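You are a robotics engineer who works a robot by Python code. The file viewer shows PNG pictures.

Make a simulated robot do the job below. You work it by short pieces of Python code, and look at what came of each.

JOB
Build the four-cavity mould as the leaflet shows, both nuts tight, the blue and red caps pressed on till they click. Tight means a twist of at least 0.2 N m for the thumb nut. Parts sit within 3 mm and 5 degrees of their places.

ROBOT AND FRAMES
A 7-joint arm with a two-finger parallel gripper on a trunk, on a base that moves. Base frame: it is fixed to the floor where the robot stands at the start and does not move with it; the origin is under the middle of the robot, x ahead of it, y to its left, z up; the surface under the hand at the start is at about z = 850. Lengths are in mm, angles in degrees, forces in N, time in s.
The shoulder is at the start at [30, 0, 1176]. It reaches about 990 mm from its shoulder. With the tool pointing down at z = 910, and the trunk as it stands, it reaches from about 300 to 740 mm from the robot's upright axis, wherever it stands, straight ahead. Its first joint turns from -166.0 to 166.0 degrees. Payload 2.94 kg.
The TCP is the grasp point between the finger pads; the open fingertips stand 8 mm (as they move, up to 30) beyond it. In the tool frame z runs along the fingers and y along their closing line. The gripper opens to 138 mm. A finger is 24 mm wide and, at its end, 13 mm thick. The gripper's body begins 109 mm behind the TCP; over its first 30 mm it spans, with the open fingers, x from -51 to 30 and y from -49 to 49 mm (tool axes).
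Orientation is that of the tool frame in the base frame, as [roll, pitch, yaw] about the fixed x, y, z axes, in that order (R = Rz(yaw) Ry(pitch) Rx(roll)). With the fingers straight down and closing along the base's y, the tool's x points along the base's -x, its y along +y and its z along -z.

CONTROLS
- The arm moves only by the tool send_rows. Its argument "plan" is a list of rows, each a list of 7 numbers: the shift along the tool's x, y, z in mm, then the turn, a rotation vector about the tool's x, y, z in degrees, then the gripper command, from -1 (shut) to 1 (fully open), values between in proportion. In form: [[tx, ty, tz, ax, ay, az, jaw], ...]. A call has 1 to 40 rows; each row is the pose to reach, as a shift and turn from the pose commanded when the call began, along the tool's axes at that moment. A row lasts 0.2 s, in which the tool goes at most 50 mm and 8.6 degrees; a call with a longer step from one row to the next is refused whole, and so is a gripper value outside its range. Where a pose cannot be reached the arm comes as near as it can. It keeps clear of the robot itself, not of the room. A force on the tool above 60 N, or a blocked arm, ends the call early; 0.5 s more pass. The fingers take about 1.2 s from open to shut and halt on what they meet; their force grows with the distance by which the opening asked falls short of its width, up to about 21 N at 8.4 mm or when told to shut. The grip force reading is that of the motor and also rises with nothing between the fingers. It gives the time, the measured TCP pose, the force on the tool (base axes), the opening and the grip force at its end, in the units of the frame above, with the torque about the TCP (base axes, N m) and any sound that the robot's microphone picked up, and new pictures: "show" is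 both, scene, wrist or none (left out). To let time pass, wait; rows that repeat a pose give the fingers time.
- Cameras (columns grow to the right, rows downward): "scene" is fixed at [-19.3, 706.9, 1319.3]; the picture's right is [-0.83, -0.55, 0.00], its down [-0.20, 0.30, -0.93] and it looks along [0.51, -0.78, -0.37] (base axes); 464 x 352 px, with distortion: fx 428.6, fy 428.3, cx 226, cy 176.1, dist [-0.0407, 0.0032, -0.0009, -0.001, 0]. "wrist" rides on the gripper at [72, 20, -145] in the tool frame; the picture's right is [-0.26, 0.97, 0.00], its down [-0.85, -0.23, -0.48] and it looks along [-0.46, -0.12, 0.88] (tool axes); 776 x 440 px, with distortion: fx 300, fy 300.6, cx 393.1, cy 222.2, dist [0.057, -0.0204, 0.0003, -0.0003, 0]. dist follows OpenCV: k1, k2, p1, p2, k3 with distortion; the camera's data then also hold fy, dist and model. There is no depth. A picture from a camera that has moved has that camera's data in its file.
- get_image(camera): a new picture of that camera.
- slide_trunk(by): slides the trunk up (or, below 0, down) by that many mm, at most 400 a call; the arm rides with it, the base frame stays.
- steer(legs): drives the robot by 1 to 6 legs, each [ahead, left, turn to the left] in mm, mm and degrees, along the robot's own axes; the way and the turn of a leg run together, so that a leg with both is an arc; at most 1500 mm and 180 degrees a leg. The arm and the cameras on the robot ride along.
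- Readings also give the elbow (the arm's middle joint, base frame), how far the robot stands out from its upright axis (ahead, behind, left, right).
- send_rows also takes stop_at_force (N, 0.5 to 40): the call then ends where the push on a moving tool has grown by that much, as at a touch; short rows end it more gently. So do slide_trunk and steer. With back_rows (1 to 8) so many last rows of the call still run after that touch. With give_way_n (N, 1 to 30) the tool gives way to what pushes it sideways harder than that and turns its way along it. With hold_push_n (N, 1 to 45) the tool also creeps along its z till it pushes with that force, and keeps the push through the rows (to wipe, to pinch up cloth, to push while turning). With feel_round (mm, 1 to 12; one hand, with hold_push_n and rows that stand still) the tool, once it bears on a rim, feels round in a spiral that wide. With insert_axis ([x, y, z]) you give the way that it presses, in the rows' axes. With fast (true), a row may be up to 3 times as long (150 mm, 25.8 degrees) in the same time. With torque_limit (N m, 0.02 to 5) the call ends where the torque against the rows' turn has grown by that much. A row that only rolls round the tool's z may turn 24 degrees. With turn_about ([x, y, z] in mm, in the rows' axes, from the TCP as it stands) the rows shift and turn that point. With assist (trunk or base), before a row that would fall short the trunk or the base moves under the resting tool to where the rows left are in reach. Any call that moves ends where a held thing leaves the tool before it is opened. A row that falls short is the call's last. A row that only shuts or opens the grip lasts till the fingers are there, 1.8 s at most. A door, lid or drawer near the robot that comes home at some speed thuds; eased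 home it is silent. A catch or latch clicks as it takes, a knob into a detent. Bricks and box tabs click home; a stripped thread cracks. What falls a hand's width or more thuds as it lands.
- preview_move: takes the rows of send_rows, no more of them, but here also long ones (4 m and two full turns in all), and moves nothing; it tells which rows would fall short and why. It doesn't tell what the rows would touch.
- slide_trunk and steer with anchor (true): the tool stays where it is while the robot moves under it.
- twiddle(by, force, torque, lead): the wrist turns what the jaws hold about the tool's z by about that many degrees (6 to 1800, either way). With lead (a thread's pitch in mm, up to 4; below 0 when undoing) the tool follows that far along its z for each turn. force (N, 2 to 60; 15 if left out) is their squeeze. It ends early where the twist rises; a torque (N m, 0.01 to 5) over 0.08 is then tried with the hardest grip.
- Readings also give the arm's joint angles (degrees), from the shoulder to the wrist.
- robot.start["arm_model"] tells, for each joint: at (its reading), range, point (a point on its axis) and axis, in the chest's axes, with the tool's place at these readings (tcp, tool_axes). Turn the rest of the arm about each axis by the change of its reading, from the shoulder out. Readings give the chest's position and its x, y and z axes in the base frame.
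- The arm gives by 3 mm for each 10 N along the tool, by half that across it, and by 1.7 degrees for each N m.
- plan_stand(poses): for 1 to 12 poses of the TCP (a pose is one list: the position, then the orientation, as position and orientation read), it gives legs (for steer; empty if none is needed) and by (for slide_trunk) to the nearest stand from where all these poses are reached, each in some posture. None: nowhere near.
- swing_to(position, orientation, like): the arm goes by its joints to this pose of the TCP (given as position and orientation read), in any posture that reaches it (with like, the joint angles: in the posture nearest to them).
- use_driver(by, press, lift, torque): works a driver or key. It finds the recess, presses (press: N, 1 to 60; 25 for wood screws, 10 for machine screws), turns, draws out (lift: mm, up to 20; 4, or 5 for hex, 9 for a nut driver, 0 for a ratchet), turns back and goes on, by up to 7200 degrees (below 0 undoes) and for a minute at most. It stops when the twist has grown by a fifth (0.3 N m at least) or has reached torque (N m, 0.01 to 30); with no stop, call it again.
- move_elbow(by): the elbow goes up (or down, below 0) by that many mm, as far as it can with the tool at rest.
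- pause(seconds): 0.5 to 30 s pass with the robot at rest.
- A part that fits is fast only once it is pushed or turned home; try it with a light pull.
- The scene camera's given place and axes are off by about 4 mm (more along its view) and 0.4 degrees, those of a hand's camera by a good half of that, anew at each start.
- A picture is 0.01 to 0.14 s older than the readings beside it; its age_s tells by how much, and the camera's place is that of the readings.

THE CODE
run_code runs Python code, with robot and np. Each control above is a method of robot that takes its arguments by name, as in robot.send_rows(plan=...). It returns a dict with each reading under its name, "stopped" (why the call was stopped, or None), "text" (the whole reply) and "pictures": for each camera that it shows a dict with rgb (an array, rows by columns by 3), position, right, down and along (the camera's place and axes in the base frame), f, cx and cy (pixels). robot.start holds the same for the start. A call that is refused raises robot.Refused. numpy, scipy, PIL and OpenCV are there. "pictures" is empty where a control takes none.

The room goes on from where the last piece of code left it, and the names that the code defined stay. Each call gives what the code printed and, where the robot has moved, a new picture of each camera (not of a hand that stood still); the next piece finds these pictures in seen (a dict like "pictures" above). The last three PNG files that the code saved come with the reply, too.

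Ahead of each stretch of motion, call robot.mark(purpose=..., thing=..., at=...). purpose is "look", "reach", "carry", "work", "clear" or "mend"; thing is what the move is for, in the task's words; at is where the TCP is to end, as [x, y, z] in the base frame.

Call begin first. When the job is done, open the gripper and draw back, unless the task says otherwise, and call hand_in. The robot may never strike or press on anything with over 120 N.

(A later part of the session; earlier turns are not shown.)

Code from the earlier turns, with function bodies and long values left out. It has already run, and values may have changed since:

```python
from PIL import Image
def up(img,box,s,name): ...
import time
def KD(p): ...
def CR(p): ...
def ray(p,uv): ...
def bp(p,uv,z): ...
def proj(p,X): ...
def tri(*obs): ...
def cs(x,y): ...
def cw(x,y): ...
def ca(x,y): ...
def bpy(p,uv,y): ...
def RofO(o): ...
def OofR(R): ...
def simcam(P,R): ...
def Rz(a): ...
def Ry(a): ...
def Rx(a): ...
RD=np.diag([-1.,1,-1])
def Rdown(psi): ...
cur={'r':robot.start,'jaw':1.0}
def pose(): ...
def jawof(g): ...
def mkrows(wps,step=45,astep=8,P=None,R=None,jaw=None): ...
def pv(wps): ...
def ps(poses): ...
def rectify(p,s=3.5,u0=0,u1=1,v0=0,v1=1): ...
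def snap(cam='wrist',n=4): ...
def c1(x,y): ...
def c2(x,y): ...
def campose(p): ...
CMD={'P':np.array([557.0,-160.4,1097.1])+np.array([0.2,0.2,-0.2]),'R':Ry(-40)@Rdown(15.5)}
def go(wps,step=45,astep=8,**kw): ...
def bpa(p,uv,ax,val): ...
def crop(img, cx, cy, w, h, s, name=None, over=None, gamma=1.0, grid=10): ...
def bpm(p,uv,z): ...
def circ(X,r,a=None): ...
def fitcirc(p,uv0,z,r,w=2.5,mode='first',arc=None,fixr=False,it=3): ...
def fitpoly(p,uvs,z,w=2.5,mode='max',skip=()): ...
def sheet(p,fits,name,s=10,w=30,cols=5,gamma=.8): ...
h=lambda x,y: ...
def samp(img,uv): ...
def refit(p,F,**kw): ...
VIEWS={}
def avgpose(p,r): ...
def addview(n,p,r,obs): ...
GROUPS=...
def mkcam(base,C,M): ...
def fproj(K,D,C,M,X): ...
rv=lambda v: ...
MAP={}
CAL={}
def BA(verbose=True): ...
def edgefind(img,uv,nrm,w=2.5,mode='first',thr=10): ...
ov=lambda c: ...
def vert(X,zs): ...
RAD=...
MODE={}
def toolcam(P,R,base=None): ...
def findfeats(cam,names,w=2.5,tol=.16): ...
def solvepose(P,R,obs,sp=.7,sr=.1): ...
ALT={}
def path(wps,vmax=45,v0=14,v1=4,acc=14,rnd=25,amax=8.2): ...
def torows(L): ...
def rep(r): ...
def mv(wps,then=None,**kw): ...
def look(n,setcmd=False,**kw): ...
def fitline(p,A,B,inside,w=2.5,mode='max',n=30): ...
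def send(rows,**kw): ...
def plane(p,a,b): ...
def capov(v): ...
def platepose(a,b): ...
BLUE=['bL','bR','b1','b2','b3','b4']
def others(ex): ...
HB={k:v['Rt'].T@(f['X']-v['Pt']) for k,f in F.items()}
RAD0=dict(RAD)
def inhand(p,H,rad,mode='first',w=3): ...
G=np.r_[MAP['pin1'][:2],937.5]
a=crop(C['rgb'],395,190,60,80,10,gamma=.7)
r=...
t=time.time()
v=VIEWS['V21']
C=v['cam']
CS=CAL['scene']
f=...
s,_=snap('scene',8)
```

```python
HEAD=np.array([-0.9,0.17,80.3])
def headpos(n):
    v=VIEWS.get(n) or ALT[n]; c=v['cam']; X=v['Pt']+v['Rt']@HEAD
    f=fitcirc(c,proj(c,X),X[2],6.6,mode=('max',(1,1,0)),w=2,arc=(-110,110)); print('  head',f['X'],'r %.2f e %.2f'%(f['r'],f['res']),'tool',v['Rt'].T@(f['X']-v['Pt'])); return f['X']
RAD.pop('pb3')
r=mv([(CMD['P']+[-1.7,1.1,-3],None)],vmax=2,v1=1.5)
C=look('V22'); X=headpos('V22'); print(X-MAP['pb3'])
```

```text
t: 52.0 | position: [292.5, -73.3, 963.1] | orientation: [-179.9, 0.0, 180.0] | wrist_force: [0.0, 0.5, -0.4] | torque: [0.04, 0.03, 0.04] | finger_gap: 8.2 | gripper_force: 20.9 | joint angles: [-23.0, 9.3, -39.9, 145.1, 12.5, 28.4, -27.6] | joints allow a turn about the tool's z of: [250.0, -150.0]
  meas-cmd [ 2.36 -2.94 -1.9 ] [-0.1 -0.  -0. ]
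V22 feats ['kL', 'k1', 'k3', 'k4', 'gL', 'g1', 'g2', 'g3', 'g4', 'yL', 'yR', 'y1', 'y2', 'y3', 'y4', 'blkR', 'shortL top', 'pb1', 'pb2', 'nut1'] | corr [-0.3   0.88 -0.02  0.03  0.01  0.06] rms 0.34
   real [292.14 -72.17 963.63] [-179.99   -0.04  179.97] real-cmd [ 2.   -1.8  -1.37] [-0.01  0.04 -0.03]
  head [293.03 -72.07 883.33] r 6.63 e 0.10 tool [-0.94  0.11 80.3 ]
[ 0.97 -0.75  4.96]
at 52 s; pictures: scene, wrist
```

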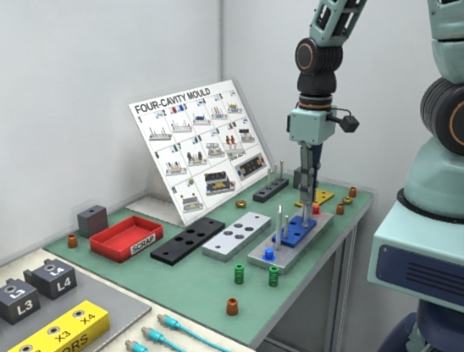

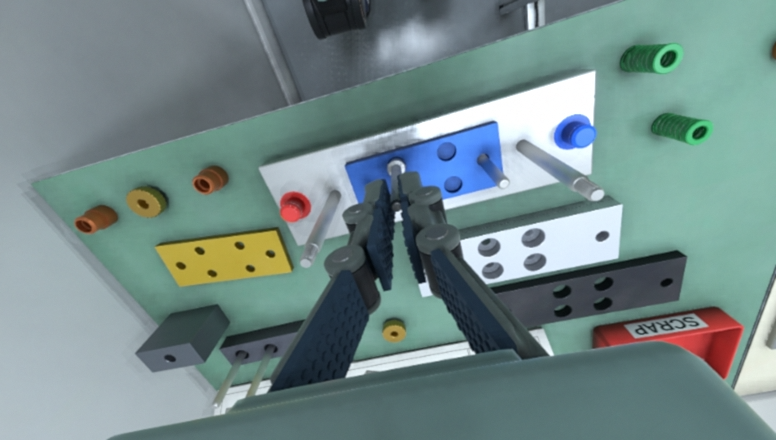

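```python
for n,v in list(VIEWS.items())+list(ALT.items()):
    rd=v['rd']
    if 'chest position' in rd: print(n,rd['position'],rd['chest position'],rd['trunk travel left (down, up)'],rd['joint angles'][3],rd['stands out'],rd['robot x, y, heading'])
for d in ([-1,.7,-8],[-5,1,-8],[-10,2,-8],[-20,2,-8],[0,40,-8]):
    print(d,robot.preview_move(plan=torows([(CMD['P']+d,CMD['R'],-1)]))['text'])
```

```text
W0 [264.1, -224.5, 1167.5] [-0.9, -0.7, 1176.4] [-397.0, 57.0] 119.4 [315.0, 283.0, 283.0, 317.0] [4.3, 1.1, 0.2]
V1 [452.5, 193.2, 973.1] [-1.0, -1.1, 1176.1] [-397.0, 57.0] 108.5 [509.0, 283.0, 285.0, 283.0] [4.3, 1.1, 0.2]
V2 [454.4, 214.1, 907.1] [-1.0, -0.8, 1176.2] [-397.0, 57.0] 107.6 [509.0, 283.0, 301.0, 283.0] [4.3, 1.1, 0.2]
V3 [451.3, 210.7, 883.0] [-0.9, -0.7, 1176.1] [-397.0, 57.0] 108.5 [506.0, 283.0, 297.0, 283.0] [4.3, 1.1, 0.2]
V4 [304.6, 65.4, 919.0] [-1.1, -0.7, 1176.5] [-397.0, 57.0] 144.1 [359.0, 283.0, 283.0, 283.0] [4.3, 1.1, 0.2]
V9 [670.0, 114.7, 939.4] [-0.7, 0.2, 1175.2] [-396.0, 57.0] 67.7 [706.0, 283.0, 283.0, 283.0] [4.3, 1.1, 0.2]
V12 [306.4, -164.2, 921.0] [-0.4, 0.0, 1175.6] [-396.0, 57.0] 139.1 [355.0, 283.0, 283.0, 283.0] [4.3, 1.1, 0.2]
V15 [395.0, 181.0, 912.3] [-0.4, 0.0, 1175.6] [-397.0, 57.0] 121.0 [451.0, 283.0, 283.0, 283.0] [4.3, 1.1, 0.2]
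V17 [306.9, -52.0, 962.2] [-0.4, -0.1, 1176.1] [-397.0, 57.0] 143.5 [360.0, 283.0, 283.0, 283.0] [4.3, 1.1, 0.2]
V18 [305.6, -50.6, 900.6] [-0.3, 0.0, 1176.1] [-397.0, 57.0] 144.6 [357.0, 283.0, 283.0, 283.0] [4.3, 1.1, 0.2]
V19 [466.7, -197.1, 939.3] [-0.4, 0.0, 1175.5] [-397.0, 57.0] 106.4 [520.0, 283.0, 283.0, 283.0] [4.3, 1.1, 0.2]
V21 [293.2, -72.0, 967.7] [-0.4, 0.0, 1175.9] [-397.0, 57.0] 144.7 [346.0, 283.0, 283.0, 283.0] [4.3, 1.1, 0.2]
V22 [292.5, -73.3, 963.1] [-0.1, 0.1, 1175.9] [-397.0, 57.0] 145.1 [345.0, 283.0, 283.0, 283.0] [4.3, 1.1, 0.2]
V5 [307.2, 61.4, 914.6] [-0.8, -0.7, 1176.5] [-397.0, 57.0] 144.1 [360.0, 283.0, 283.0, 283.0] [4.3, 1.1, 0.2]
V6 [306.8, 64.5, 901.8] [-0.7, -0.6, 1176.4] [-397.0, 57.0] 143.8 [362.0, 283.0, 283.0, 283.0] [4.3, 1.1, 0.2]
V7 [306.8, 64.5, 901.6] [-0.4, -0.5, 1176.6] [-397.0, 57.0] 143.7 [361.0, 283.0, 283.0, 283.0] [4.3, 1.1, 0.2]
V8 [306.8, 64.4, 901.7] [0.5, 0.6, 1175.6] [-397.0, 57.0] 143.9 [362.0, 283.0, 283.0, 283.0] [4.3, 1.1, 0.2]
V10 [674.6, 112.1, 883.6] [-0.7, 0.2, 1175.2] [-396.0, 57.0] 66.4 [711.0, 283.0, 283.0, 283.0] [4.3, 1.1, 0.2]
V11 [675.7, 111.0, 882.3] [-0.7, 0.2, 1175.2] [-396.0, 57.0] 66.0 [712.0, 283.0, 283.0, 283.0] [4.3, 1.1, 0.2]
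V13 [305.7, -164.7, 915.7] [-0.2, 0.1, 1175.6] [-396.0, 57.0] 143.6 [341.0, 283.0, 283.0, 283.0] [4.3, 1.1, 0.2]
V14 [303.6, -164.5, 900.9] [-0.1, 0.0, 1175.5] [-397.0, 57.0] 143.7 [340.0, 283.0, 283.0, 283.0] [4.3, 1.1, 0.2]
V16 [395.9, 182.7, 881.9] [-0.3, 0.0, 1175.6] [-397.0, 57.0] 120.7 [446.0, 283.0, 283.0, 283.0] [4.3, 1.1, 0.2]
V20 [466.8, -197.1, 938.9] [-0.2, 0.0, 1175.5] [-397.0, 57.0] 106.5 [520.0, 283.0, 283.0, 283.0] [4.3, 1.1, 0.2]
[-1, 0.7, -8] every row is in reach
[-5, 1, -8] every row is in reach
[-10, 2, -8] every row is in reach
[-20, 2, -8] would fall short: row 1 (row 1: joint 4 at its end (1 is at the shoulder); short by 12.0 mm and 0.0 degrees; the last pose is in reach with the trunk moved by -50.0 mm; with assist the robot looks for a place from which the rows are in reach)
[0, 40, -8] every row is in reach
at 52 s; pictures: scene, wrist
```

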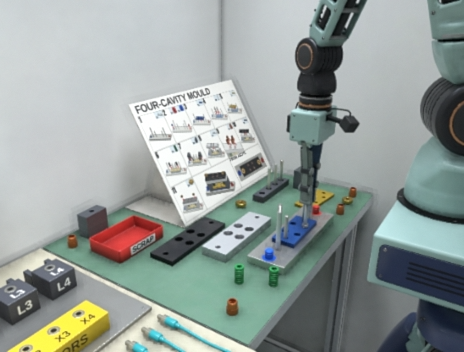

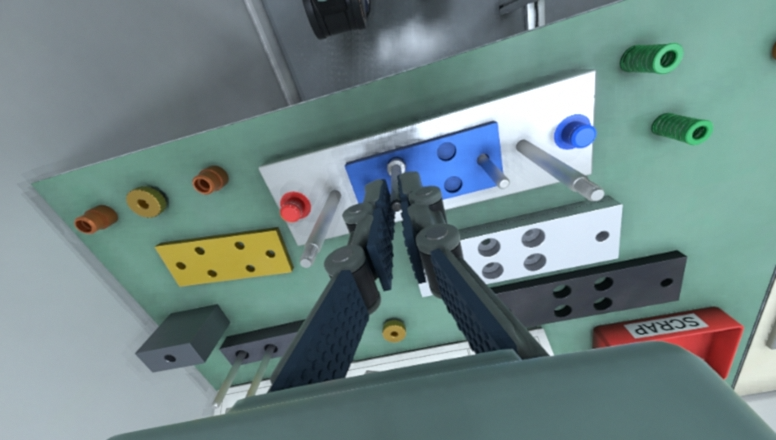

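```python
ALT['V22']=VIEWS.pop('V22')
P=CMD['P']+[-1.0,.7,0]
r=mv([(P,None,None,1.2),(P+[0,0,-10],None,None,1.8)],v0=1,rnd=0,stop_at_force=3)
C=look('V23'); X=headpos('V23'); print(X-MAP['pb3'])
crop(C['rgb'],395,180,60,80,10,'c.png',gamma=.7)
```

```text
t: 53.7 | position: [291.6, -68.6, 957.5] | orientation: [-179.9, 0.0, 179.9] | wrist_force: [0.3, 0.6, 1.2] | torque: [0.0, 0.04, -0.03] | finger_gap: 8.2 | gripper_force: 20.6 | joint angles: [-22.2, 10.5, -38.9, 145.6, 14.5, 27.0, -29.0] | joints allow a turn about the tool's z of: [250.0, -160.0] | stopped in row 6: the force on the tool changed by as much as was asked; the commanded pose now lies on the row's line, as far along as the tool got
  meas-cmd [2.46 1.06 0.  ] [-0.1  0.  -0.1]
V23 feats ['kL', 'k2', 'k3', 'k4', 'gL', 'g1', 'g2', 'g3', 'g4', 'yL', 'yR', 'y1', 'y2', 'y3', 'y4', 'blkR', 'shortL top', 'pb1', 'pb2', 'nut1'] | corr [-0.5  -0.99 -0.51  0.05  0.03  0.03] rms 0.83
   real [291.09 -70.25 957.07] [-179.99   -0.05  179.94] real-cmd [ 1.95 -0.59 -0.43] [-0.01  0.05 -0.06]
  head [292.01 -70.28 876.77] r 6.61 e 0.13 tool [-0.98 -0.02 80.3 ]
[-0.05  1.05 -1.61]
at 54 s; pictures: scene, wrist, c.png
```

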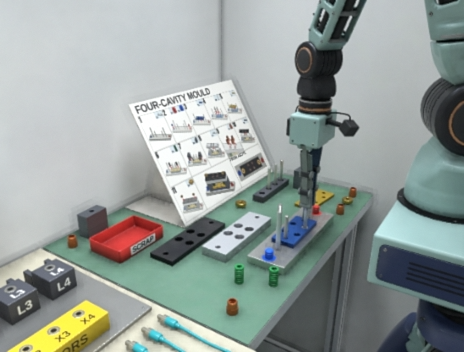

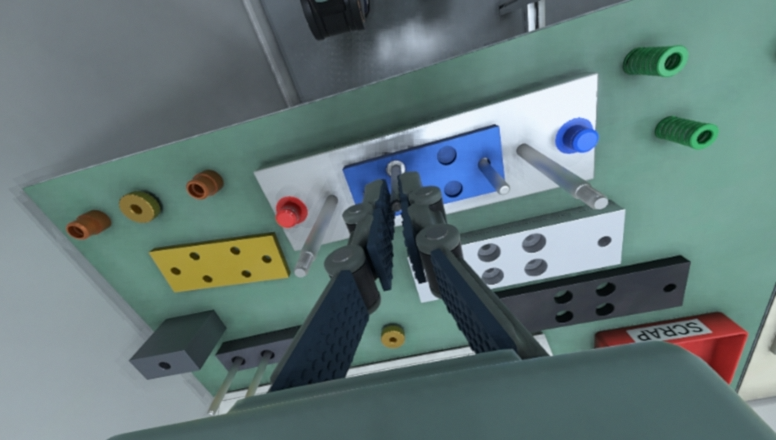

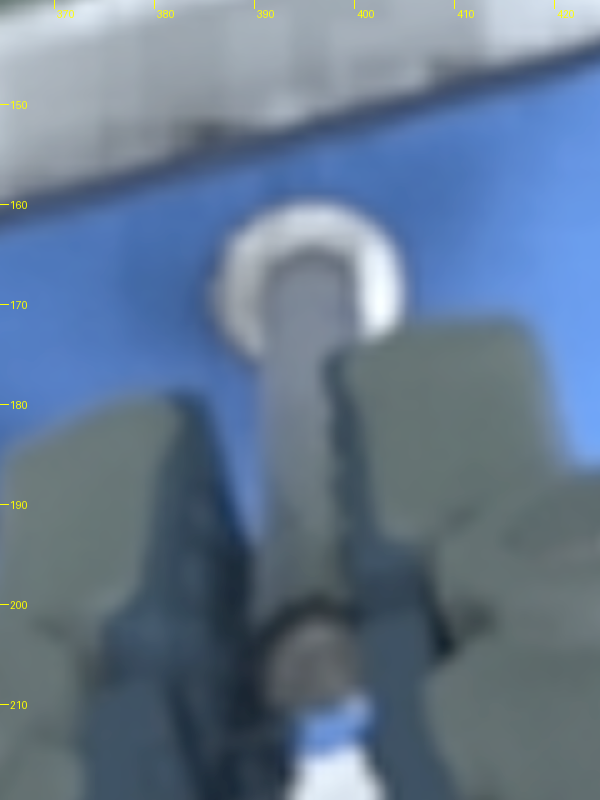

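```python
ALT['V23']=VIEWS.pop('V23')
def fetchpin(i,nm):
    robot.mark(purpose='clear',thing=f'ejector pin {i-1}',at=[float(CMD['P'][0]),float(CMD['P'][1]),990.])
    send([[0,0,0,0,0,0,jawof(20)]])
    G=np.r_[MAP[f'pin{i}'][:2]+[0.3,0],937.7]; P=CMD['P']
    robot.mark(purpose='reach',thing=f'ejector pin {i}',at=list(map(float,G)))
    mv([(P+[0,0,30],None,None,16),(P+[12,0,52],None),(G+[-15,15,72],None,jawof(22)),(G+[0,0,45],Rdown(0)),(G,Rdown(0),None,14)],rnd=14)
    C=look(nm); v=VIEWS[nm]; ALT[nm]=VIEWS.pop(nm)
    print('pin top in tool',v['Rt'].T@(MAP[f'pin{i}']-v['Pt']))
    a=crop(C['rgb'],395,190,70,80,9,gamma=.7,over=[(proj(C,circ(MAP[f'pin{i}'],2.3)),(255,0,0))])
    s,_=snap('scene',4); b=crop(s['rgb'],297,215,70,80,9)
    Image.fromarray(np.hstack([a,b])).save('c.png')
fetchpin(2,'V24')
```

```text
t: 54.3 | position: [291.6, -68.6, 957.4] | orientation: [-179.9, 0.0, 179.9] | wrist_force: [0.4, 0.6, 0.6] | mean force: [0.27, -0.51, 0.02] | torque: [-0.03, 0.01, -0.01] | finger_gap: 20.1 | gripper_force: 0.1 | joint angles: [-22.2, 10.5, -38.8, 145.6, 14.5, 27.0, -29.1] | joints allow a turn about the tool's z of: [250.0, -160.0]
  meas-cmd [ 2.46  1.06 -0.1 ] [-0.1  0.  -0.1]
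t: 57.5 | position: [468.1, -232.9, 936.7] | orientation: [-179.9, 0.1, 180.0] | wrist_force: [-0.4, -1.0, 1.2] | torque: [0.0, 0.01, 0.01] | finger_gap: 21.2 | gripper_force: 0.2 | joint angles: [3.4, 40.4, -32.7, 102.7, 29.3, 45.6, -50.8] | joints allow a turn about the tool's z of: [250.0, -190.0]
  meas-cmd [ 1.08  0.06 -1.  ] [-0.1 -0.1 -0. ]
V24 feats ['kR', 'y4', 'blkR', 'nut1'] | corr [-0.08  0.06  0.38  0.07  0.01  0.04] rms 0.32
   real [ 467.95 -233.41  936.86] [-179.98    0.01  179.99] real-cmd [ 0.93 -0.45 -0.84] [-0.02 -0.01 -0.01]
pin top in tool [ 1.23  0.45 11.31]
at 57 s; pictures: scene, wrist, c.png
```

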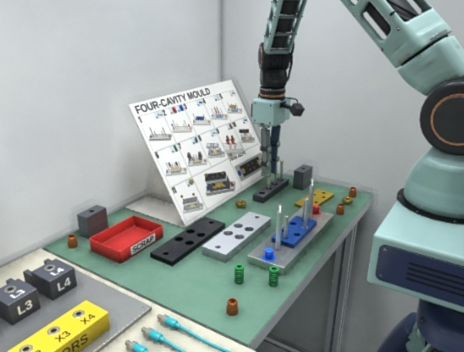

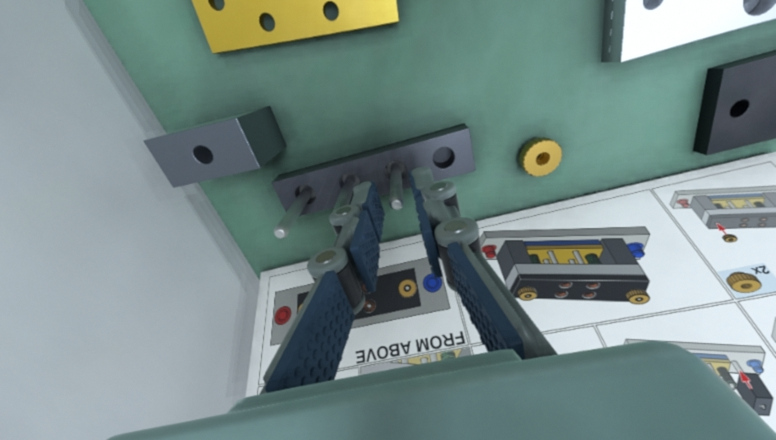

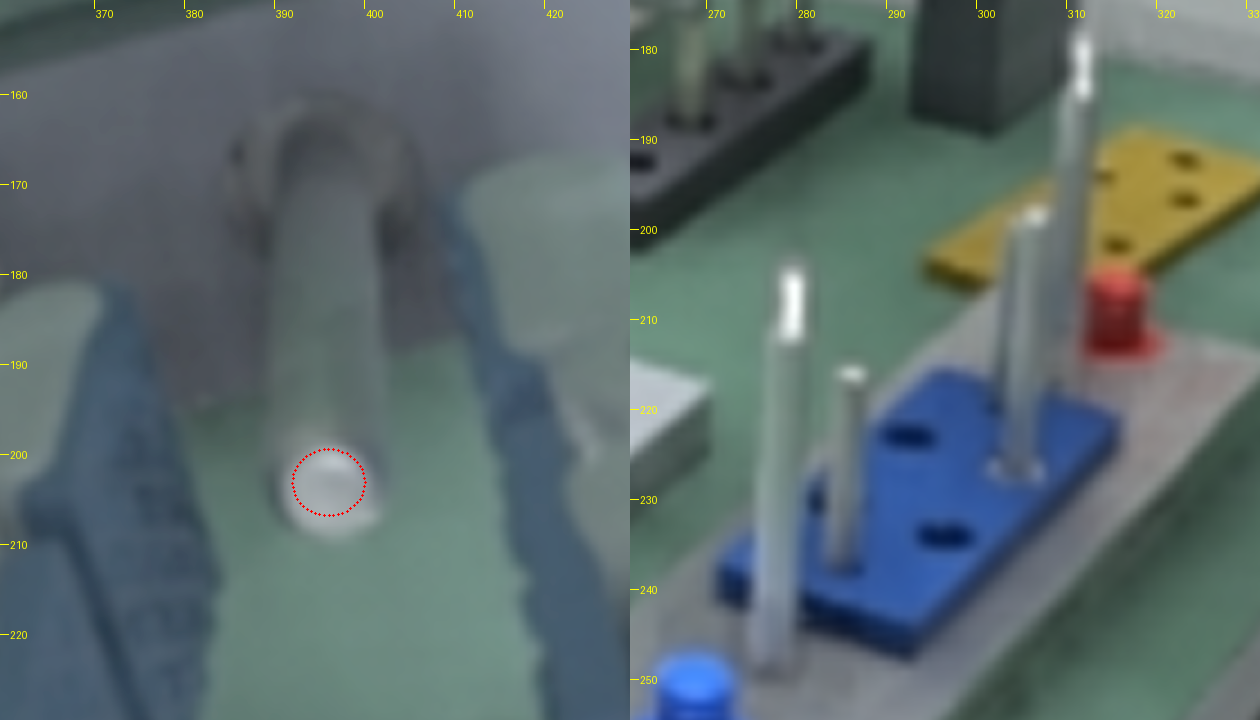

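```python
def carrypin(i,pk,nm0,nm,bias=(0,0)):
    global HEAD
    r=send([[0,0,0,0,0,0,-1]])
    assert 5<r['finger_gap']<10
    v=ALT[nm0]; top=v['Rt'].T@(MAP[f'pin{i}']-v['Pt']); HEAD=np.array([top[0],0.1,top[2]+67.5])
    T=np.r_[MAP[pk][:2]-(RD@HEAD)[:2]+bias,878.4+3+4.5+HEAD[2]]
    robot.mark(purpose='carry',thing=f'ejector pin {i}',at=[float(T[0]),float(T[1]),956.])
    P=CMD['P']; RAD.pop(pk)
    mv([(P+[0,0,22],None,None,12),(P+[0,0,58],None),((385,T[1]-8,992),None),(T+[4,0,22],None),(T,None,None,8)],rnd=12,v1=2.5)
    C=look(nm); ALT[nm]=VIEWS.pop(nm); X=headpos(nm); print('off',X-MAP[pk])
    crop(C['rgb'],410,180,110,80,9,'c.png',gamma=.7,over=[(proj(C,circ(MAP[pk],7.45)),(255,0,0))])
    return X-MAP[pk]
off=carrypin(2,'pb1','V24','V25',bias=(-1.2,.4))
```

```text
t: 58.0 | position: [468.1, -232.8, 936.6] | orientation: [-179.9, 0.1, 180.0] | wrist_force: [0.9, 0.1, 0.1] | mean force: [0.05, -0.06, -0.23] | torque: [-0.01, 0.01, -0.03] | finger_gap: 8.1 | gripper_force: 20.5 | joint angles: [3.4, 40.4, -32.7, 102.7, 29.3, 45.6, -50.8] | joints allow a turn about the tool's z of: [250.0, -190.0]
  meas-cmd [ 1.08  0.16 -1.1 ] [-0.1 -0.1 -0. ]
t: 61.4 | position: [291.7, -31.8, 963.8] | orientation: [-179.9, 0.1, 180.0] | wrist_force: [-0.7, 0.5, 0.5] | torque: [0.0, 0.01, -0.03] | finger_gap: 8.1 | gripper_force: 20.3 | joint angles: [-32.0, 8.1, -40.5, 146.5, 11.4, 27.7, -18.4] | joints allow a turn about the tool's z of: [250.0, -160.0]
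  meas-cmd [-0.22 -0.68 -0.91] [-0.1 -0.1 -0. ]
V25 feats ['kL', 'k1', 'k3', 'gL', 'g1', 'g2', 'yL', 'yR', 'y1', 'y2', 'y3', 'y4', 'blkR', 'shortR top', 'nut2'] | corr [-0.4  -0.09  0.15  0.05 -0.02  0.06] rms 0.35
   real [291.66 -33.14 964.05] [-179.99    0.06 -179.99] real-cmd [-0.26 -2.01 -0.66] [-0.01 -0.06  0.01]
  head [290.65 -33.14 885.24] r 6.65 e 0.08 tool [ 1.08  0.02 78.81]
off [-1.24 -1.72  6.86]
at 61 s; pictures: scene, wrist, c.png
```

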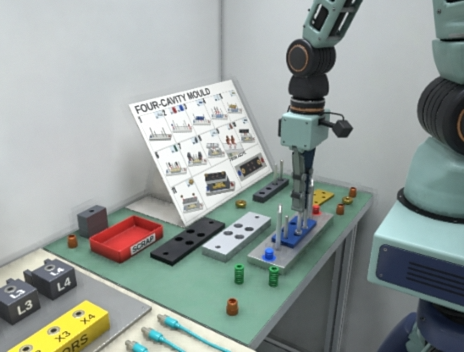

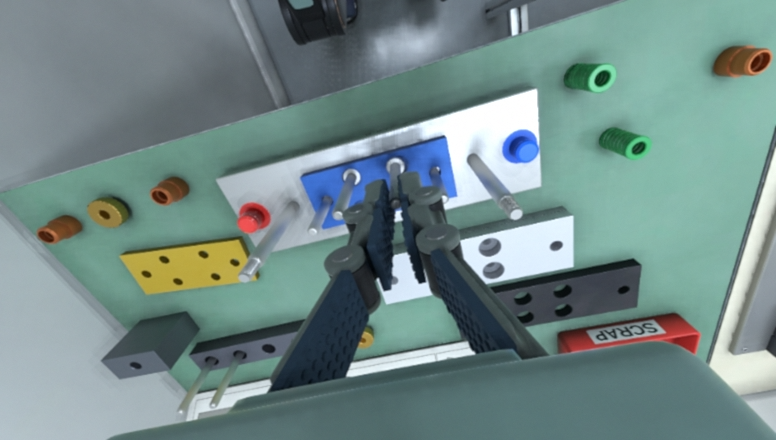

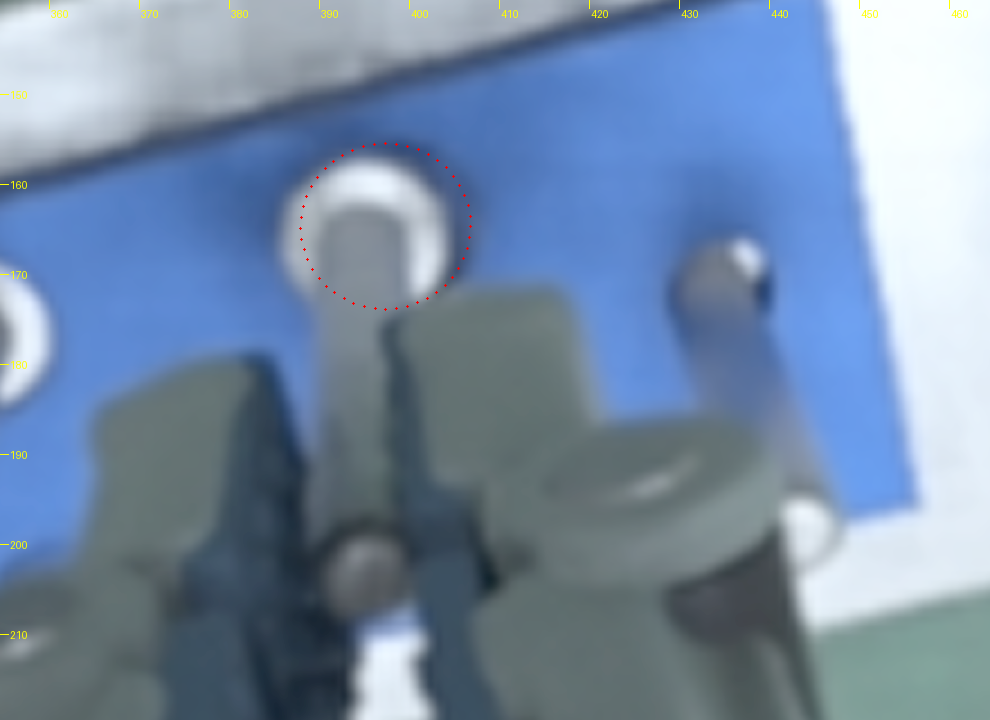

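```python
C=ALT['V25']['cam']
def plateedges(C,z=878.4,c=(305.97,-51.32)):
    for nm,A,B,i in [('front',(c[0]-24.9,c[1]+55,z),(c[0]-24.9,c[1]-55,z),(1,0,0)),('left',(c[0]-22,c[1]+59.9,z),(c[0]+5,c[1]+59.9,z),(0,-1,0)),('right',(c[0]-22,c[1]-59.9,z),(c[0]+20,c[1]-59.9,z),(0,1,0))]:
        Y,E=fitline(C,A,B,i,mode=('last',(-.2,.2,1)) if nm!='left' else ('max',(-1,-.5,0)),w=1.5); print('  ',nm,np.median(Y,0))
plateedges(VIEWS['V21']['cam']); plateedges(C)
f=fitcirc(C,proj(C,MAP['pb1']),878.4,7.45,mode=('first',(-1,-1,-1)),w=2,arc=(-10,100),fixr=True); print(f['X']-MAP['pb1'],f['res'])
```

```text
front [281.18 -51.31 878.4 ]
   left [297.42   8.56 878.4 ]
   right [ 304.97 -109.67  878.4 ]
   front [280.92 -51.31 878.4 ]
   left [297.57   9.57 878.4 ]
   right [ 302.13 -111.18  878.4 ]
[-0.29  1.62  0.02] 0.21698114319133482
at 61 s; pictures: none, as the robot has not moved
```

```python
for k in ('pb1','pb2','pb3','pb4'): MAP['q'+k]=MAP[k]+[-.2,1.0,0]
for k in ('pb2','pb4'): RAD.pop(k,None)
r=mv([(CMD['P']+[1.1,2.4,-1.0],None)],vmax=1.5,v0=1.5,v1=1.2)
C=look('V26'); ALT['V26']=VIEWS.pop('V26'); X=headpos('V26'); print(X-MAP['qpb1'])
crop(C['rgb'],410,180,110,80,9,'c.png',gamma=.7,over=[(proj(C,circ(MAP['qpb1'],7.45)),(255,0,0))])
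```

```text
t: 62.2 | position: [294.3, -30.4, 962.5] | orientation: [-179.9, 0.1, 180.0] | wrist_force: [0.1, -0.4, -0.7] | torque: [0.02, 0.05, 0.0] | finger_gap: 8.1 | gripper_force: 20.8 | joint angles: [-32.1, 8.7, -40.0, 146.3, 12.1, 27.5, -18.4] | joints allow a turn about the tool's z of: [240.0, -160.0]
  meas-cmd [ 1.28 -1.68 -1.21] [-0.1 -0.1 -0. ]
V26 feats ['kL', 'k1', 'k3', 'gL', 'g1', 'g2', 'yL', 'yR', 'y1', 'y2', 'y3', 'y4', 'blkR', 'shortR top', 'nut2'] | corr [-0.55  0.45  0.12  0.01 -0.03  0.02] rms 0.33
   real [293.51 -30.33 962.36] [-179.97    0.04 -179.96] real-cmd [ 0.48 -1.61 -1.35] [-0.03 -0.04  0.04]
  head [292.4  -30.36 883.55] r 6.63 e 0.10 tool [ 1.15  0.   78.81]
[0.71 0.06 5.18]
at 62 s; pictures: scene, wrist, c.png
```

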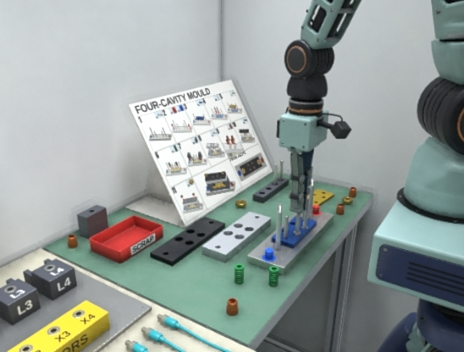

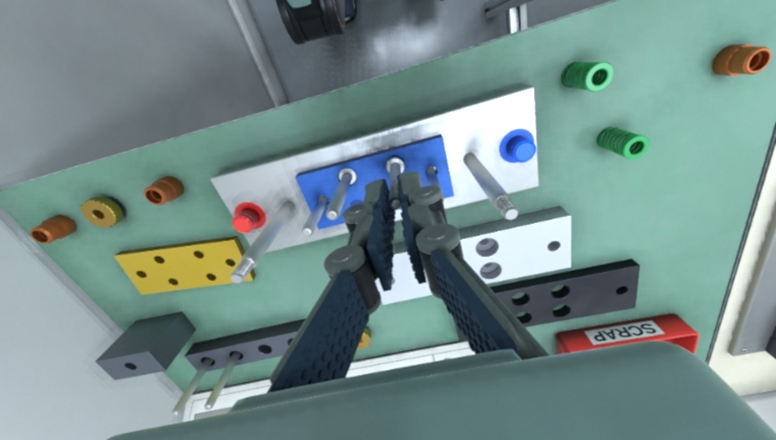

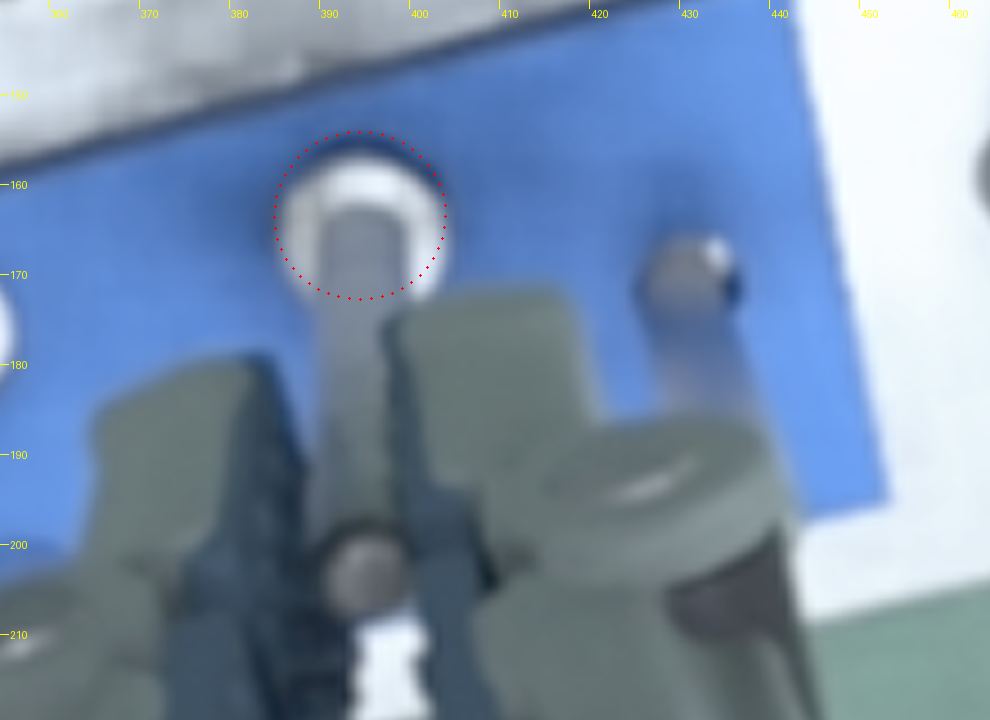

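```python
def setpin(nm,pk,d):
    P=CMD['P']+[d[0],d[1],0]
    r=mv([(P+[0,0,-.5],None,None,1.5),(P+[0,0,-11],None,None,1.8)],v0=1.2,rnd=0,stop_at_force=3)
    C=look(nm); ALT[nm]=VIEWS.pop(nm); X=headpos(nm); print(X-MAP[pk])
    crop(C['rgb'],410,180,110,80,9,'c.png',gamma=.7,over=[(proj(C,circ(MAP[pk],7.45)),(255,0,0))])
setpin('V27','qpb1',(-.7,-.3))
```

```text
t: 64.0 | position: [292.7, -28.7, 955.6] | orientation: [-180.0, 0.1, 179.9] | wrist_force: [0.8, -0.5, 1.1] | torque: [-0.01, 0.01, 0.01] | finger_gap: 8.1 | gripper_force: 20.3 | joint angles: [-30.9, 10.0, -38.9, 146.7, 14.3, 26.1, -20.6] | joints allow a turn about the tool's z of: [240.0, -160.0] | stopped in row 7: the force on the tool changed by as much as was asked; the commanded pose now lies on the row's line, as far along as the tool got
  meas-cmd [ 0.38  0.32 -0.  ] [-0.  -0.1 -0.1]
V27 feats ['kL', 'k1', 'k3', 'gL', 'g1', 'yL', 'yR', 'y1', 'y2', 'y3', 'y4', 'blkR', 'shortR top', 'nut2'] | corr [ 0.18 -0.55 -0.57 -0.02  0.01  0.17] rms 0.37
   real [292.83 -30.08 955.76] [-179.99    0.07 -179.97] real-cmd [ 0.51 -1.06  0.16] [-0.01 -0.07  0.03]
  head [291.88 -30.16 876.96] r 6.63 e 0.08 tool [ 1.05 -0.06 78.81]
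[ 0.19  0.26 -1.42]
at 64 s; pictures: scene, wrist, c.png
```

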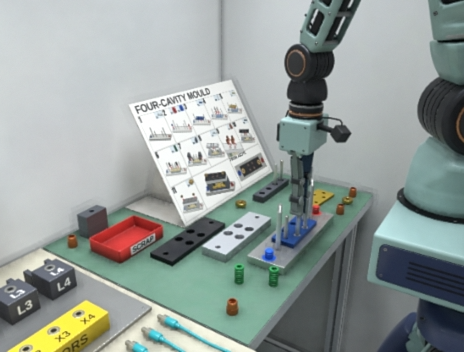

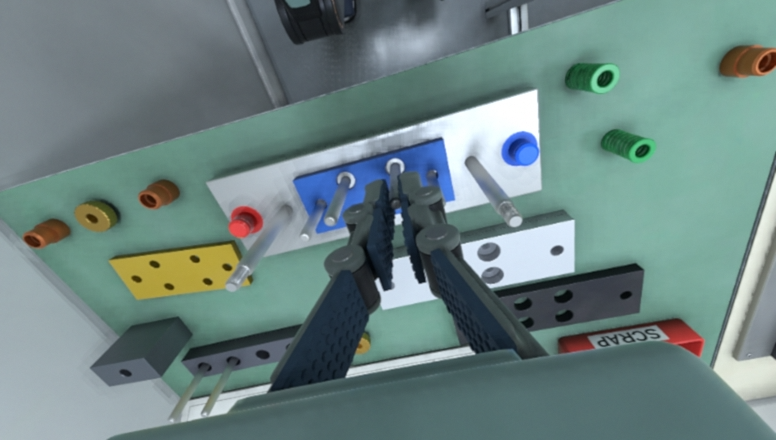

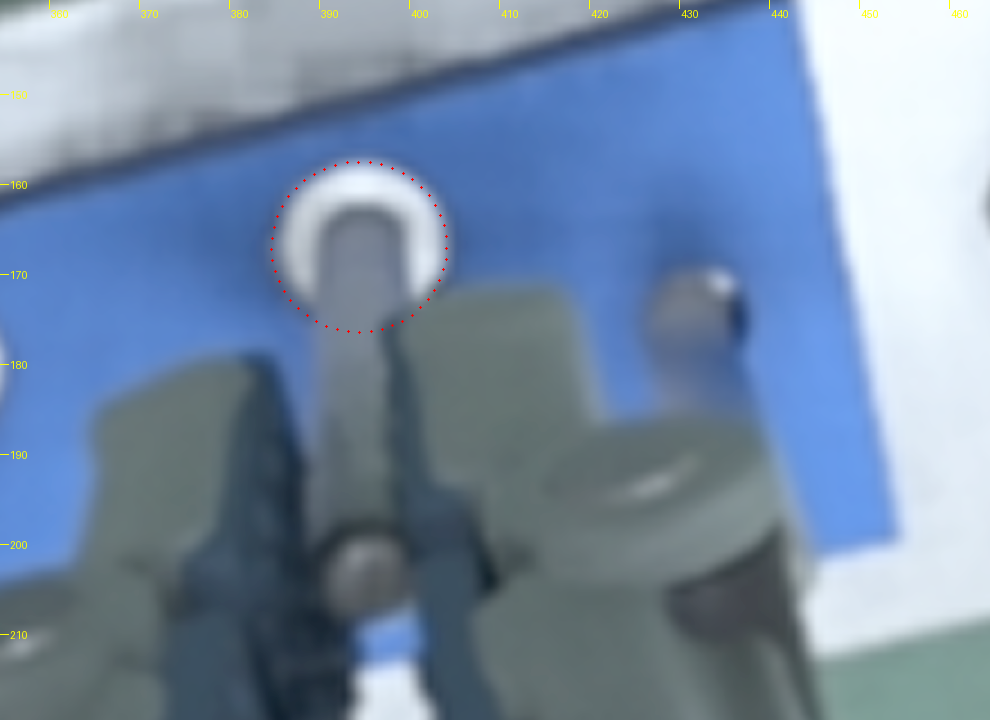

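```python
fetchpin(3,'V28')
```

```text
t: 64.5 | position: [292.6, -28.7, 955.6] | orientation: [-180.0, 0.0, 179.9] | wrist_force: [-0.9, -0.5, 0.5] | mean force: [-0.04, 0.15, 0.38] | torque: [-0.01, -0.01, 0.0] | finger_gap: 20.0 | gripper_force: 0.1 | joint angles: [-30.9, 10.0, -38.9, 146.7, 14.4, 26.1, -20.6] | joints allow a turn about the tool's z of: [240.0, -160.0]
  meas-cmd [ 0.28  0.32 -0.  ] [-0.   0.  -0.1]
t: 68.0 | position: [467.4, -269.1, 939.1] | orientation: [-180.0, 0.2, 179.9] | wrist_force: [0.2, 1.0, 0.8] | torque: [-0.02, -0.03, 0.05] | finger_gap: 20.9 | gripper_force: 0.0 | joint angles: [6.7, 42.9, -34.3, 98.7, 31.1, 48.1, -55.1] | joints allow a turn about the tool's z of: [250.0, -180.0]
  meas-cmd [ 0.35 -0.35  1.4 ] [-0.  -0.2 -0.1]
V28 feats ['blkR', 'nut1'] | corr [-0.24  0.12 -0.49 -0.02  0.01  0.03] rms 0.11
   real [ 467.56 -270.14  938.77] [-180.      0.19  179.98] real-cmd [ 0.51 -1.39  1.07] [-0.   -0.19 -0.02]
pin top in tool [ 0.85  1.39 13.22]
at 68 s; pictures: scene, wrist, c.png
```

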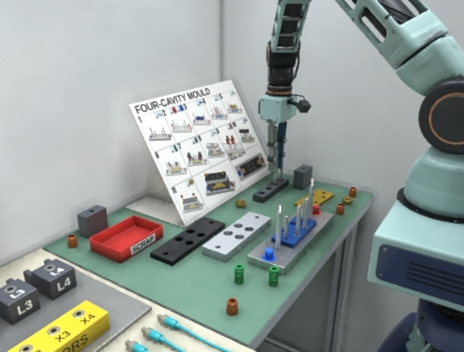

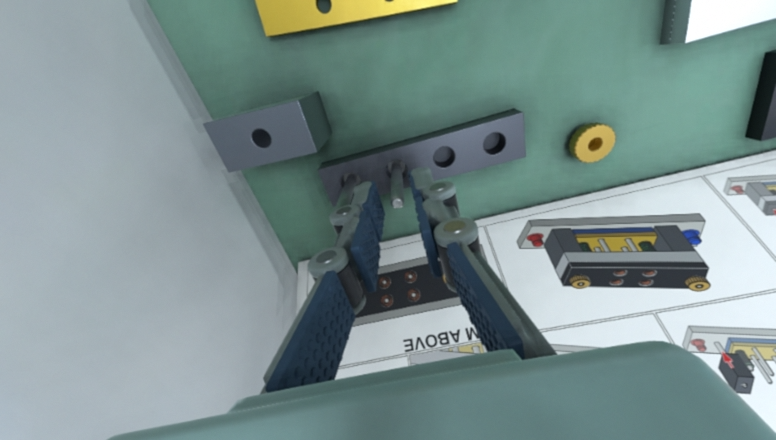

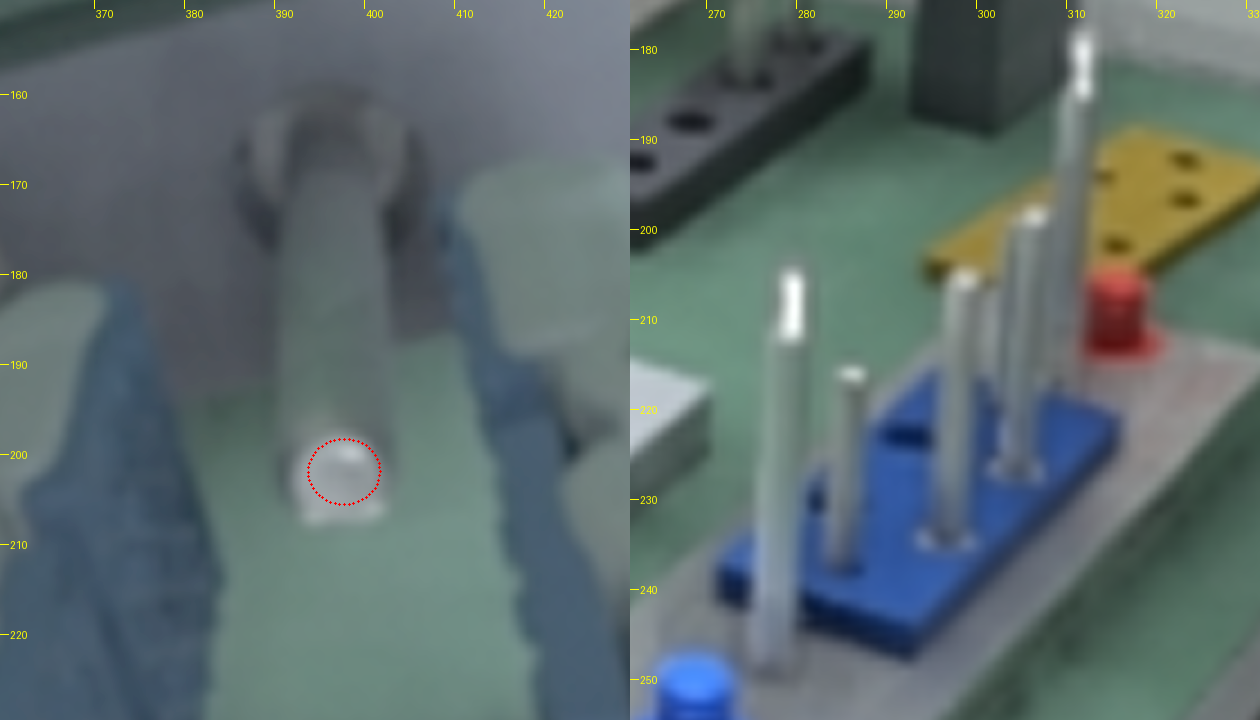

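```python
CMD['P']=CMD['P']+[.5,-1.1,0]
def carrypin(i,pk,nm0,nm,bias=(0,0)):
    global HEAD
    v=ALT[nm0]; top=v['Rt'].T@(MAP[f'pin{i}']-v['Pt'])
    r=send([[0,float(top[1]-.1),0,0,0,0,cur['jaw']],[0,float(top[1]-.1),0,0,0,0,-1]])
    assert 5<r['finger_gap']<10
    HEAD=np.array([top[0],0.05,top[2]+67.5])
    T=np.r_[MAP[pk][:2]-(RD@HEAD)[:2]+bias,878.4+2.7+4.5+HEAD[2]]
    robot.mark(purpose='carry',thing=f'ejector pin {i}',at=[float(T[0]),float(T[1]),956.])
    P=CMD['P']
    mv([(P+[0,0,22],None,None,12),(P+[0,0,58],None),((395,T[1]-12,994),None),(T+[4,0,22],None),(T,None,None,8)],rnd=12,v1=2.5)
    C=look(nm); ALT[nm]=VIEWS.pop(nm); X=headpos(nm); print('off',X-MAP[pk])
    crop(C['rgb'],400,170,110,80,9,'c.png',gamma=.7,over=[(proj(C,circ(MAP[pk],7.45)),(255,0,0))])
    plateedges(C,c=(305.8,-50.3))
    return X-MAP[pk]
off=carrypin(3,'qpb2','V28','V29')
```

```text
t: 68.8 | position: [468.8, -267.9, 938.8] | orientation: [-180.0, 0.2, 179.9] | wrist_force: [-0.6, 0.9, 0.0] | torque: [0.04, 0.03, -0.02] | finger_gap: 7.9 | gripper_force: 20.5 | joint angles: [6.5, 42.8, -34.3, 98.8, 31.1, 48.0, -55.0] | joints allow a turn about the tool's z of: [250.0, -180.0]
  meas-cmd [1.25 0.65 1.1 ] [-0.  -0.2 -0.1]
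t: 72.3 | position: [320.5, -30.2, 967.9] | orientation: [-180.0, 0.2, 179.9] | wrist_force: [-0.9, 0.0, 0.2] | torque: [0.01, 0.02, 0.02] | finger_gap: 7.9 | gripper_force: 20.5 | joint angles: [-34.6, 12.2, -43.0, 141.5, 16.5, 30.4, -22.1] | joints allow a turn about the tool's z of: [240.0, -160.0]
  meas-cmd [-0.02  0.17  1.58] [-0.  -0.2 -0.1]
V29 feats ['kL', 'k1', 'k2', 'k3', 'k4', 'gL', 'g1', 'g2', 'yR', 'y1', 'y2', 'y3', 'y4', 'blkR', 'shortR top', 'shortL top', 'nut2'] | corr [ 0.27 -0.19 -0.46 -0.    0.02  0.08] rms 0.35
   real [321.19 -31.29 967.1 ] [-179.99    0.17 -179.95] real-cmd [ 0.68 -0.92  0.78] [-0.01 -0.17  0.05]
  head [320.05 -31.94 886.38] r 6.67 e 0.10 tool [ 1.38 -0.63 80.71]
off [ 0.39 -1.62  8.  ]
   front [281.24 -50.31 878.4 ]
   left [297.29   9.55 878.4 ]
   right [ 300.26 -108.87  878.4 ]
at 72 s; pictures: scene, wrist, c.png
```

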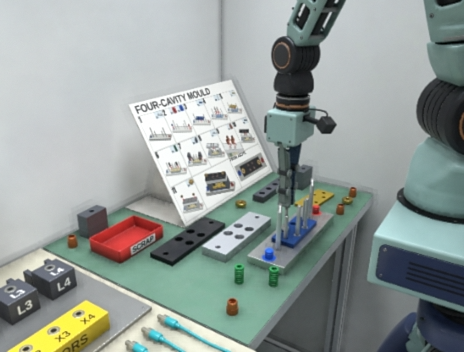

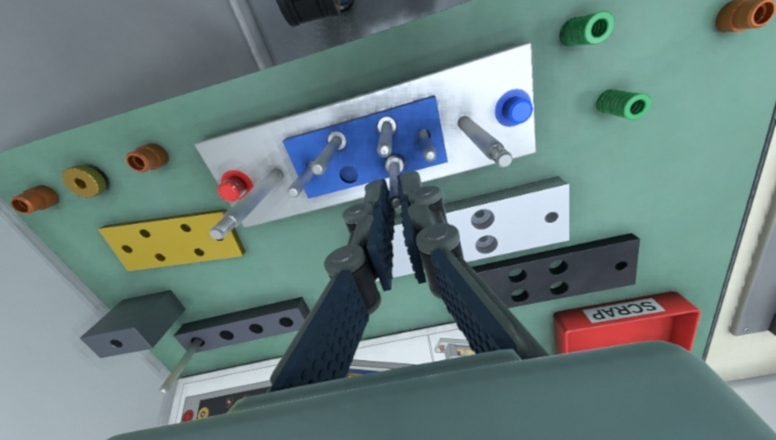

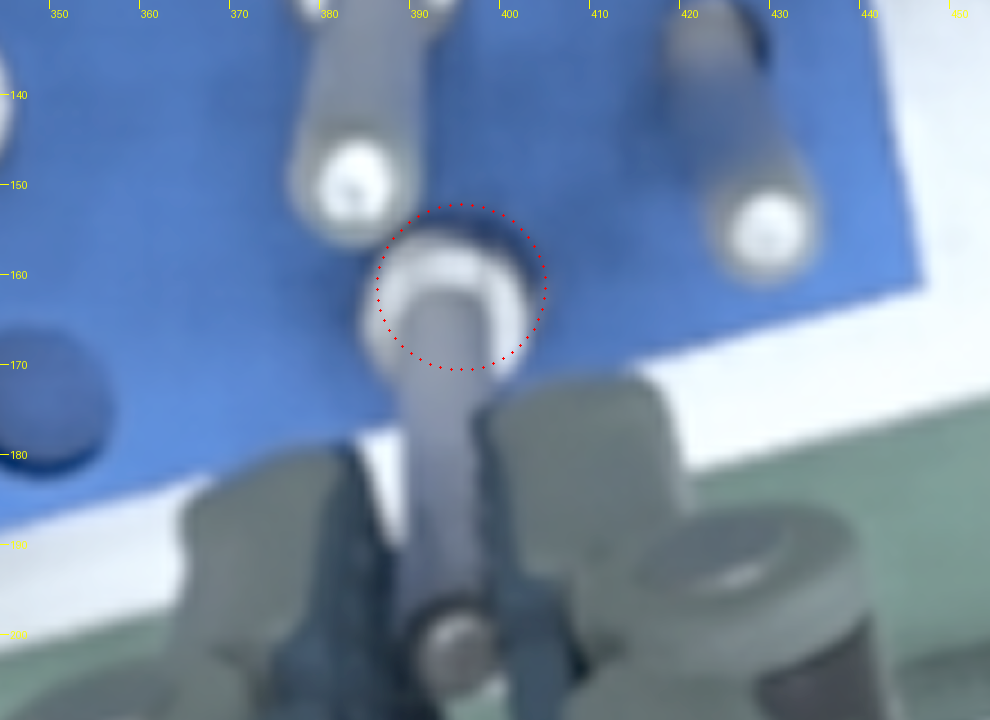

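```python
f=fitcirc(C:=ALT['V29']['cam'],proj(C,MAP['qpb4']),878.4,7.45,mode='first',w=2); print(f['X']-MAP['qpb4'],f['r'],f['res']); MAP['qpb4']=f['X']
def setpin(nm,pk,d,dz=1.5):
    P=CMD['P']+[d[0],d[1],0]
    r=mv([(P+[0,0,-dz],None,None,1.2),(P+[0,0,-13],None,None,1.8)],v0=1.2,rnd=0,stop_at_force=3)
    C=look(nm); ALT[nm]=VIEWS.pop(nm); X=headpos(nm); print(X-MAP[pk])
    crop(C['rgb'],400,170,110,80,9,'c.png',gamma=.7,over=[(proj(C,circ(MAP[pk],7.45)),(255,0,0))])
setpin('V30','qpb2',(-.3,1.3))
```

```text
[-0.18 -0.19  0.02] 7.48832349432158 0.07974170305137984
t: 74.5 | position: [321.1, -28.4, 957.9] | orientation: [-179.9, 0.3, 180.0] | wrist_force: [0.1, -0.3, 0.1] | torque: [-0.06, 0.0, 0.02] | finger_gap: 7.9 | gripper_force: 20.9 | joint angles: [-33.2, 13.7, -41.3, 142.1, 18.9, 28.6, -24.0] | joints allow a turn about the tool's z of: [240.0, -170.0] | stopped in row 8: the force on the tool changed by as much as was asked; the commanded pose now lies on the row's line, as far along as the tool got
  meas-cmd [ 0.88  0.67 -0.  ] [-0.1 -0.3 -0. ]
V30 feats ['kL', 'k1', 'k2', 'k3', 'gL', 'g1', 'g2', 'yR', 'y1', 'y2', 'y3', 'y4', 'blkR', 'shortR top', 'nut2'] | corr [-0.48  0.43  0.47  0.02  0.04  0.04] rms 0.25
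   real [320.59 -29.34 958.03] [-179.93    0.26 -179.97] real-cmd [ 0.38 -0.27  0.12] [-0.07 -0.26  0.03]
  head [319.63 -30.06 877.31] r 6.62 e 0.07 tool [ 1.33 -0.62 80.71]
[-0.03  0.25 -1.07]
at 74 s; pictures: scene, wrist, c.png
```

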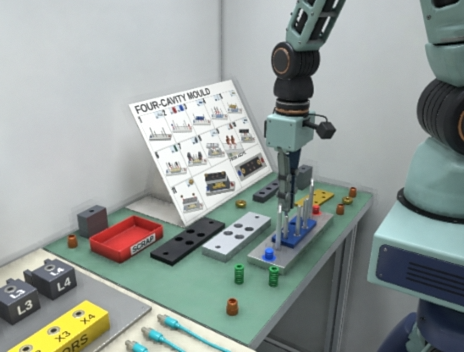

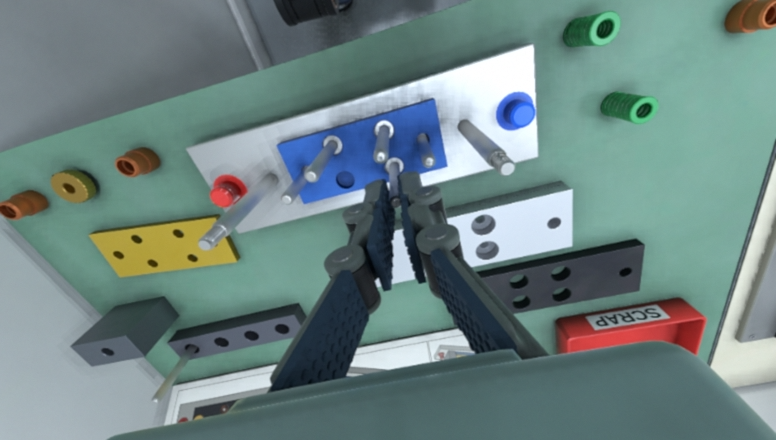

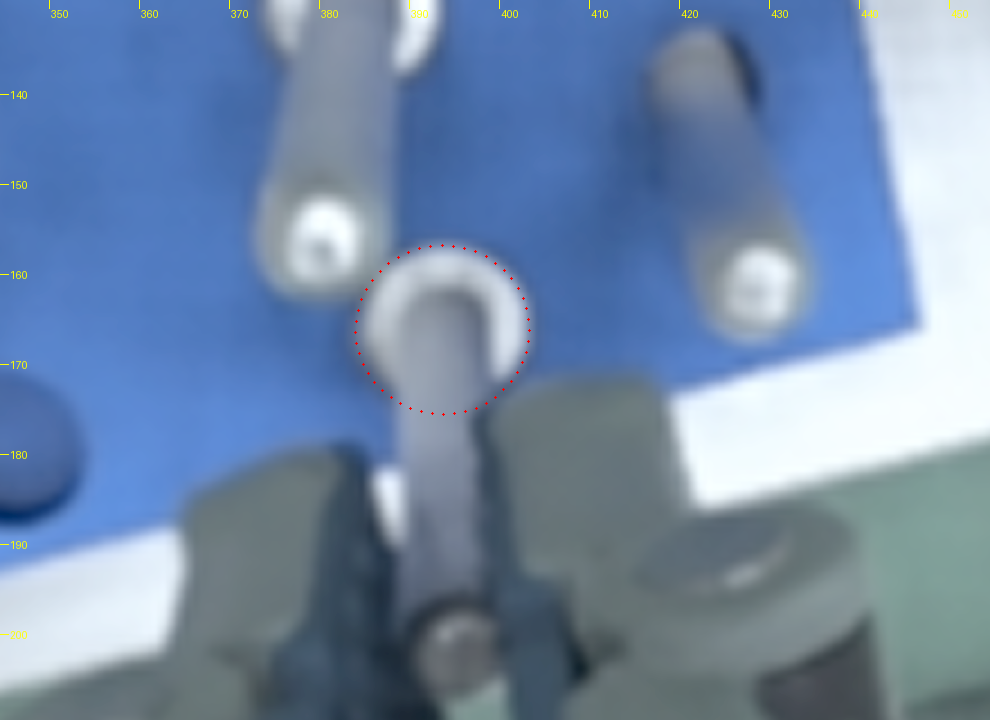

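```python
C=ALT['V30']['cam']; f=fitcirc(C,proj(C,MAP['qpb4']),878.4,7.45,mode='first',w=2); print(f['X']-MAP['qpb4'],f['r'],f['res']); MAP['qpb4']=f['X']
fetchpin(4,'V31')
```

```text
[0.07 0.02 0.  ] 7.491284746286144 0.07054243564890603
t: 75.0 | position: [320.4, -27.8, 956.7] | orientation: [-179.9, 0.3, 180.0] | wrist_force: [-0.4, 0.2, -0.2] | mean force: [0.21, -0.02, 0.51] | torque: [0.01, -0.01, -0.01] | finger_gap: 19.7 | gripper_force: 0.0 | joint angles: [-33.4, 13.6, -41.3, 142.2, 18.8, 28.6, -23.8] | joints allow a turn about the tool's z of: [240.0, -170.0]
  meas-cmd [ 0.18  1.27 -1.2 ] [-0.1 -0.3 -0. ]
t: 78.5 | position: [464.7, -303.1, 936.9] | orientation: [-179.6, 0.1, 180.0] | wrist_force: [0.4, -0.8, 0.0] | torque: [0.05, -0.01, -0.02] | finger_gap: 21.0 | gripper_force: 0.0 | joint angles: [9.2, 45.8, -36.4, 94.7, 33.0, 50.6, -58.8] | joints allow a turn about the tool's z of: [250.0, -180.0]
  meas-cmd [-1.92  1.47 -0.8 ] [-0.4 -0.1 -0. ]
V31 feats ['blkR', 'nut1'] | corr [ 0.01 -0.67  0.57  0.01 -0.   -0.01] rms 0.14
   real [ 465.27 -304.42  937.65] [-179.69    0.04  179.96] real-cmd [-1.35  0.14 -0.05] [-0.31 -0.04 -0.04]
pin top in tool [-1.04 -0.08 12.09]
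at 78 s; pictures: scene, wrist, c.png
```

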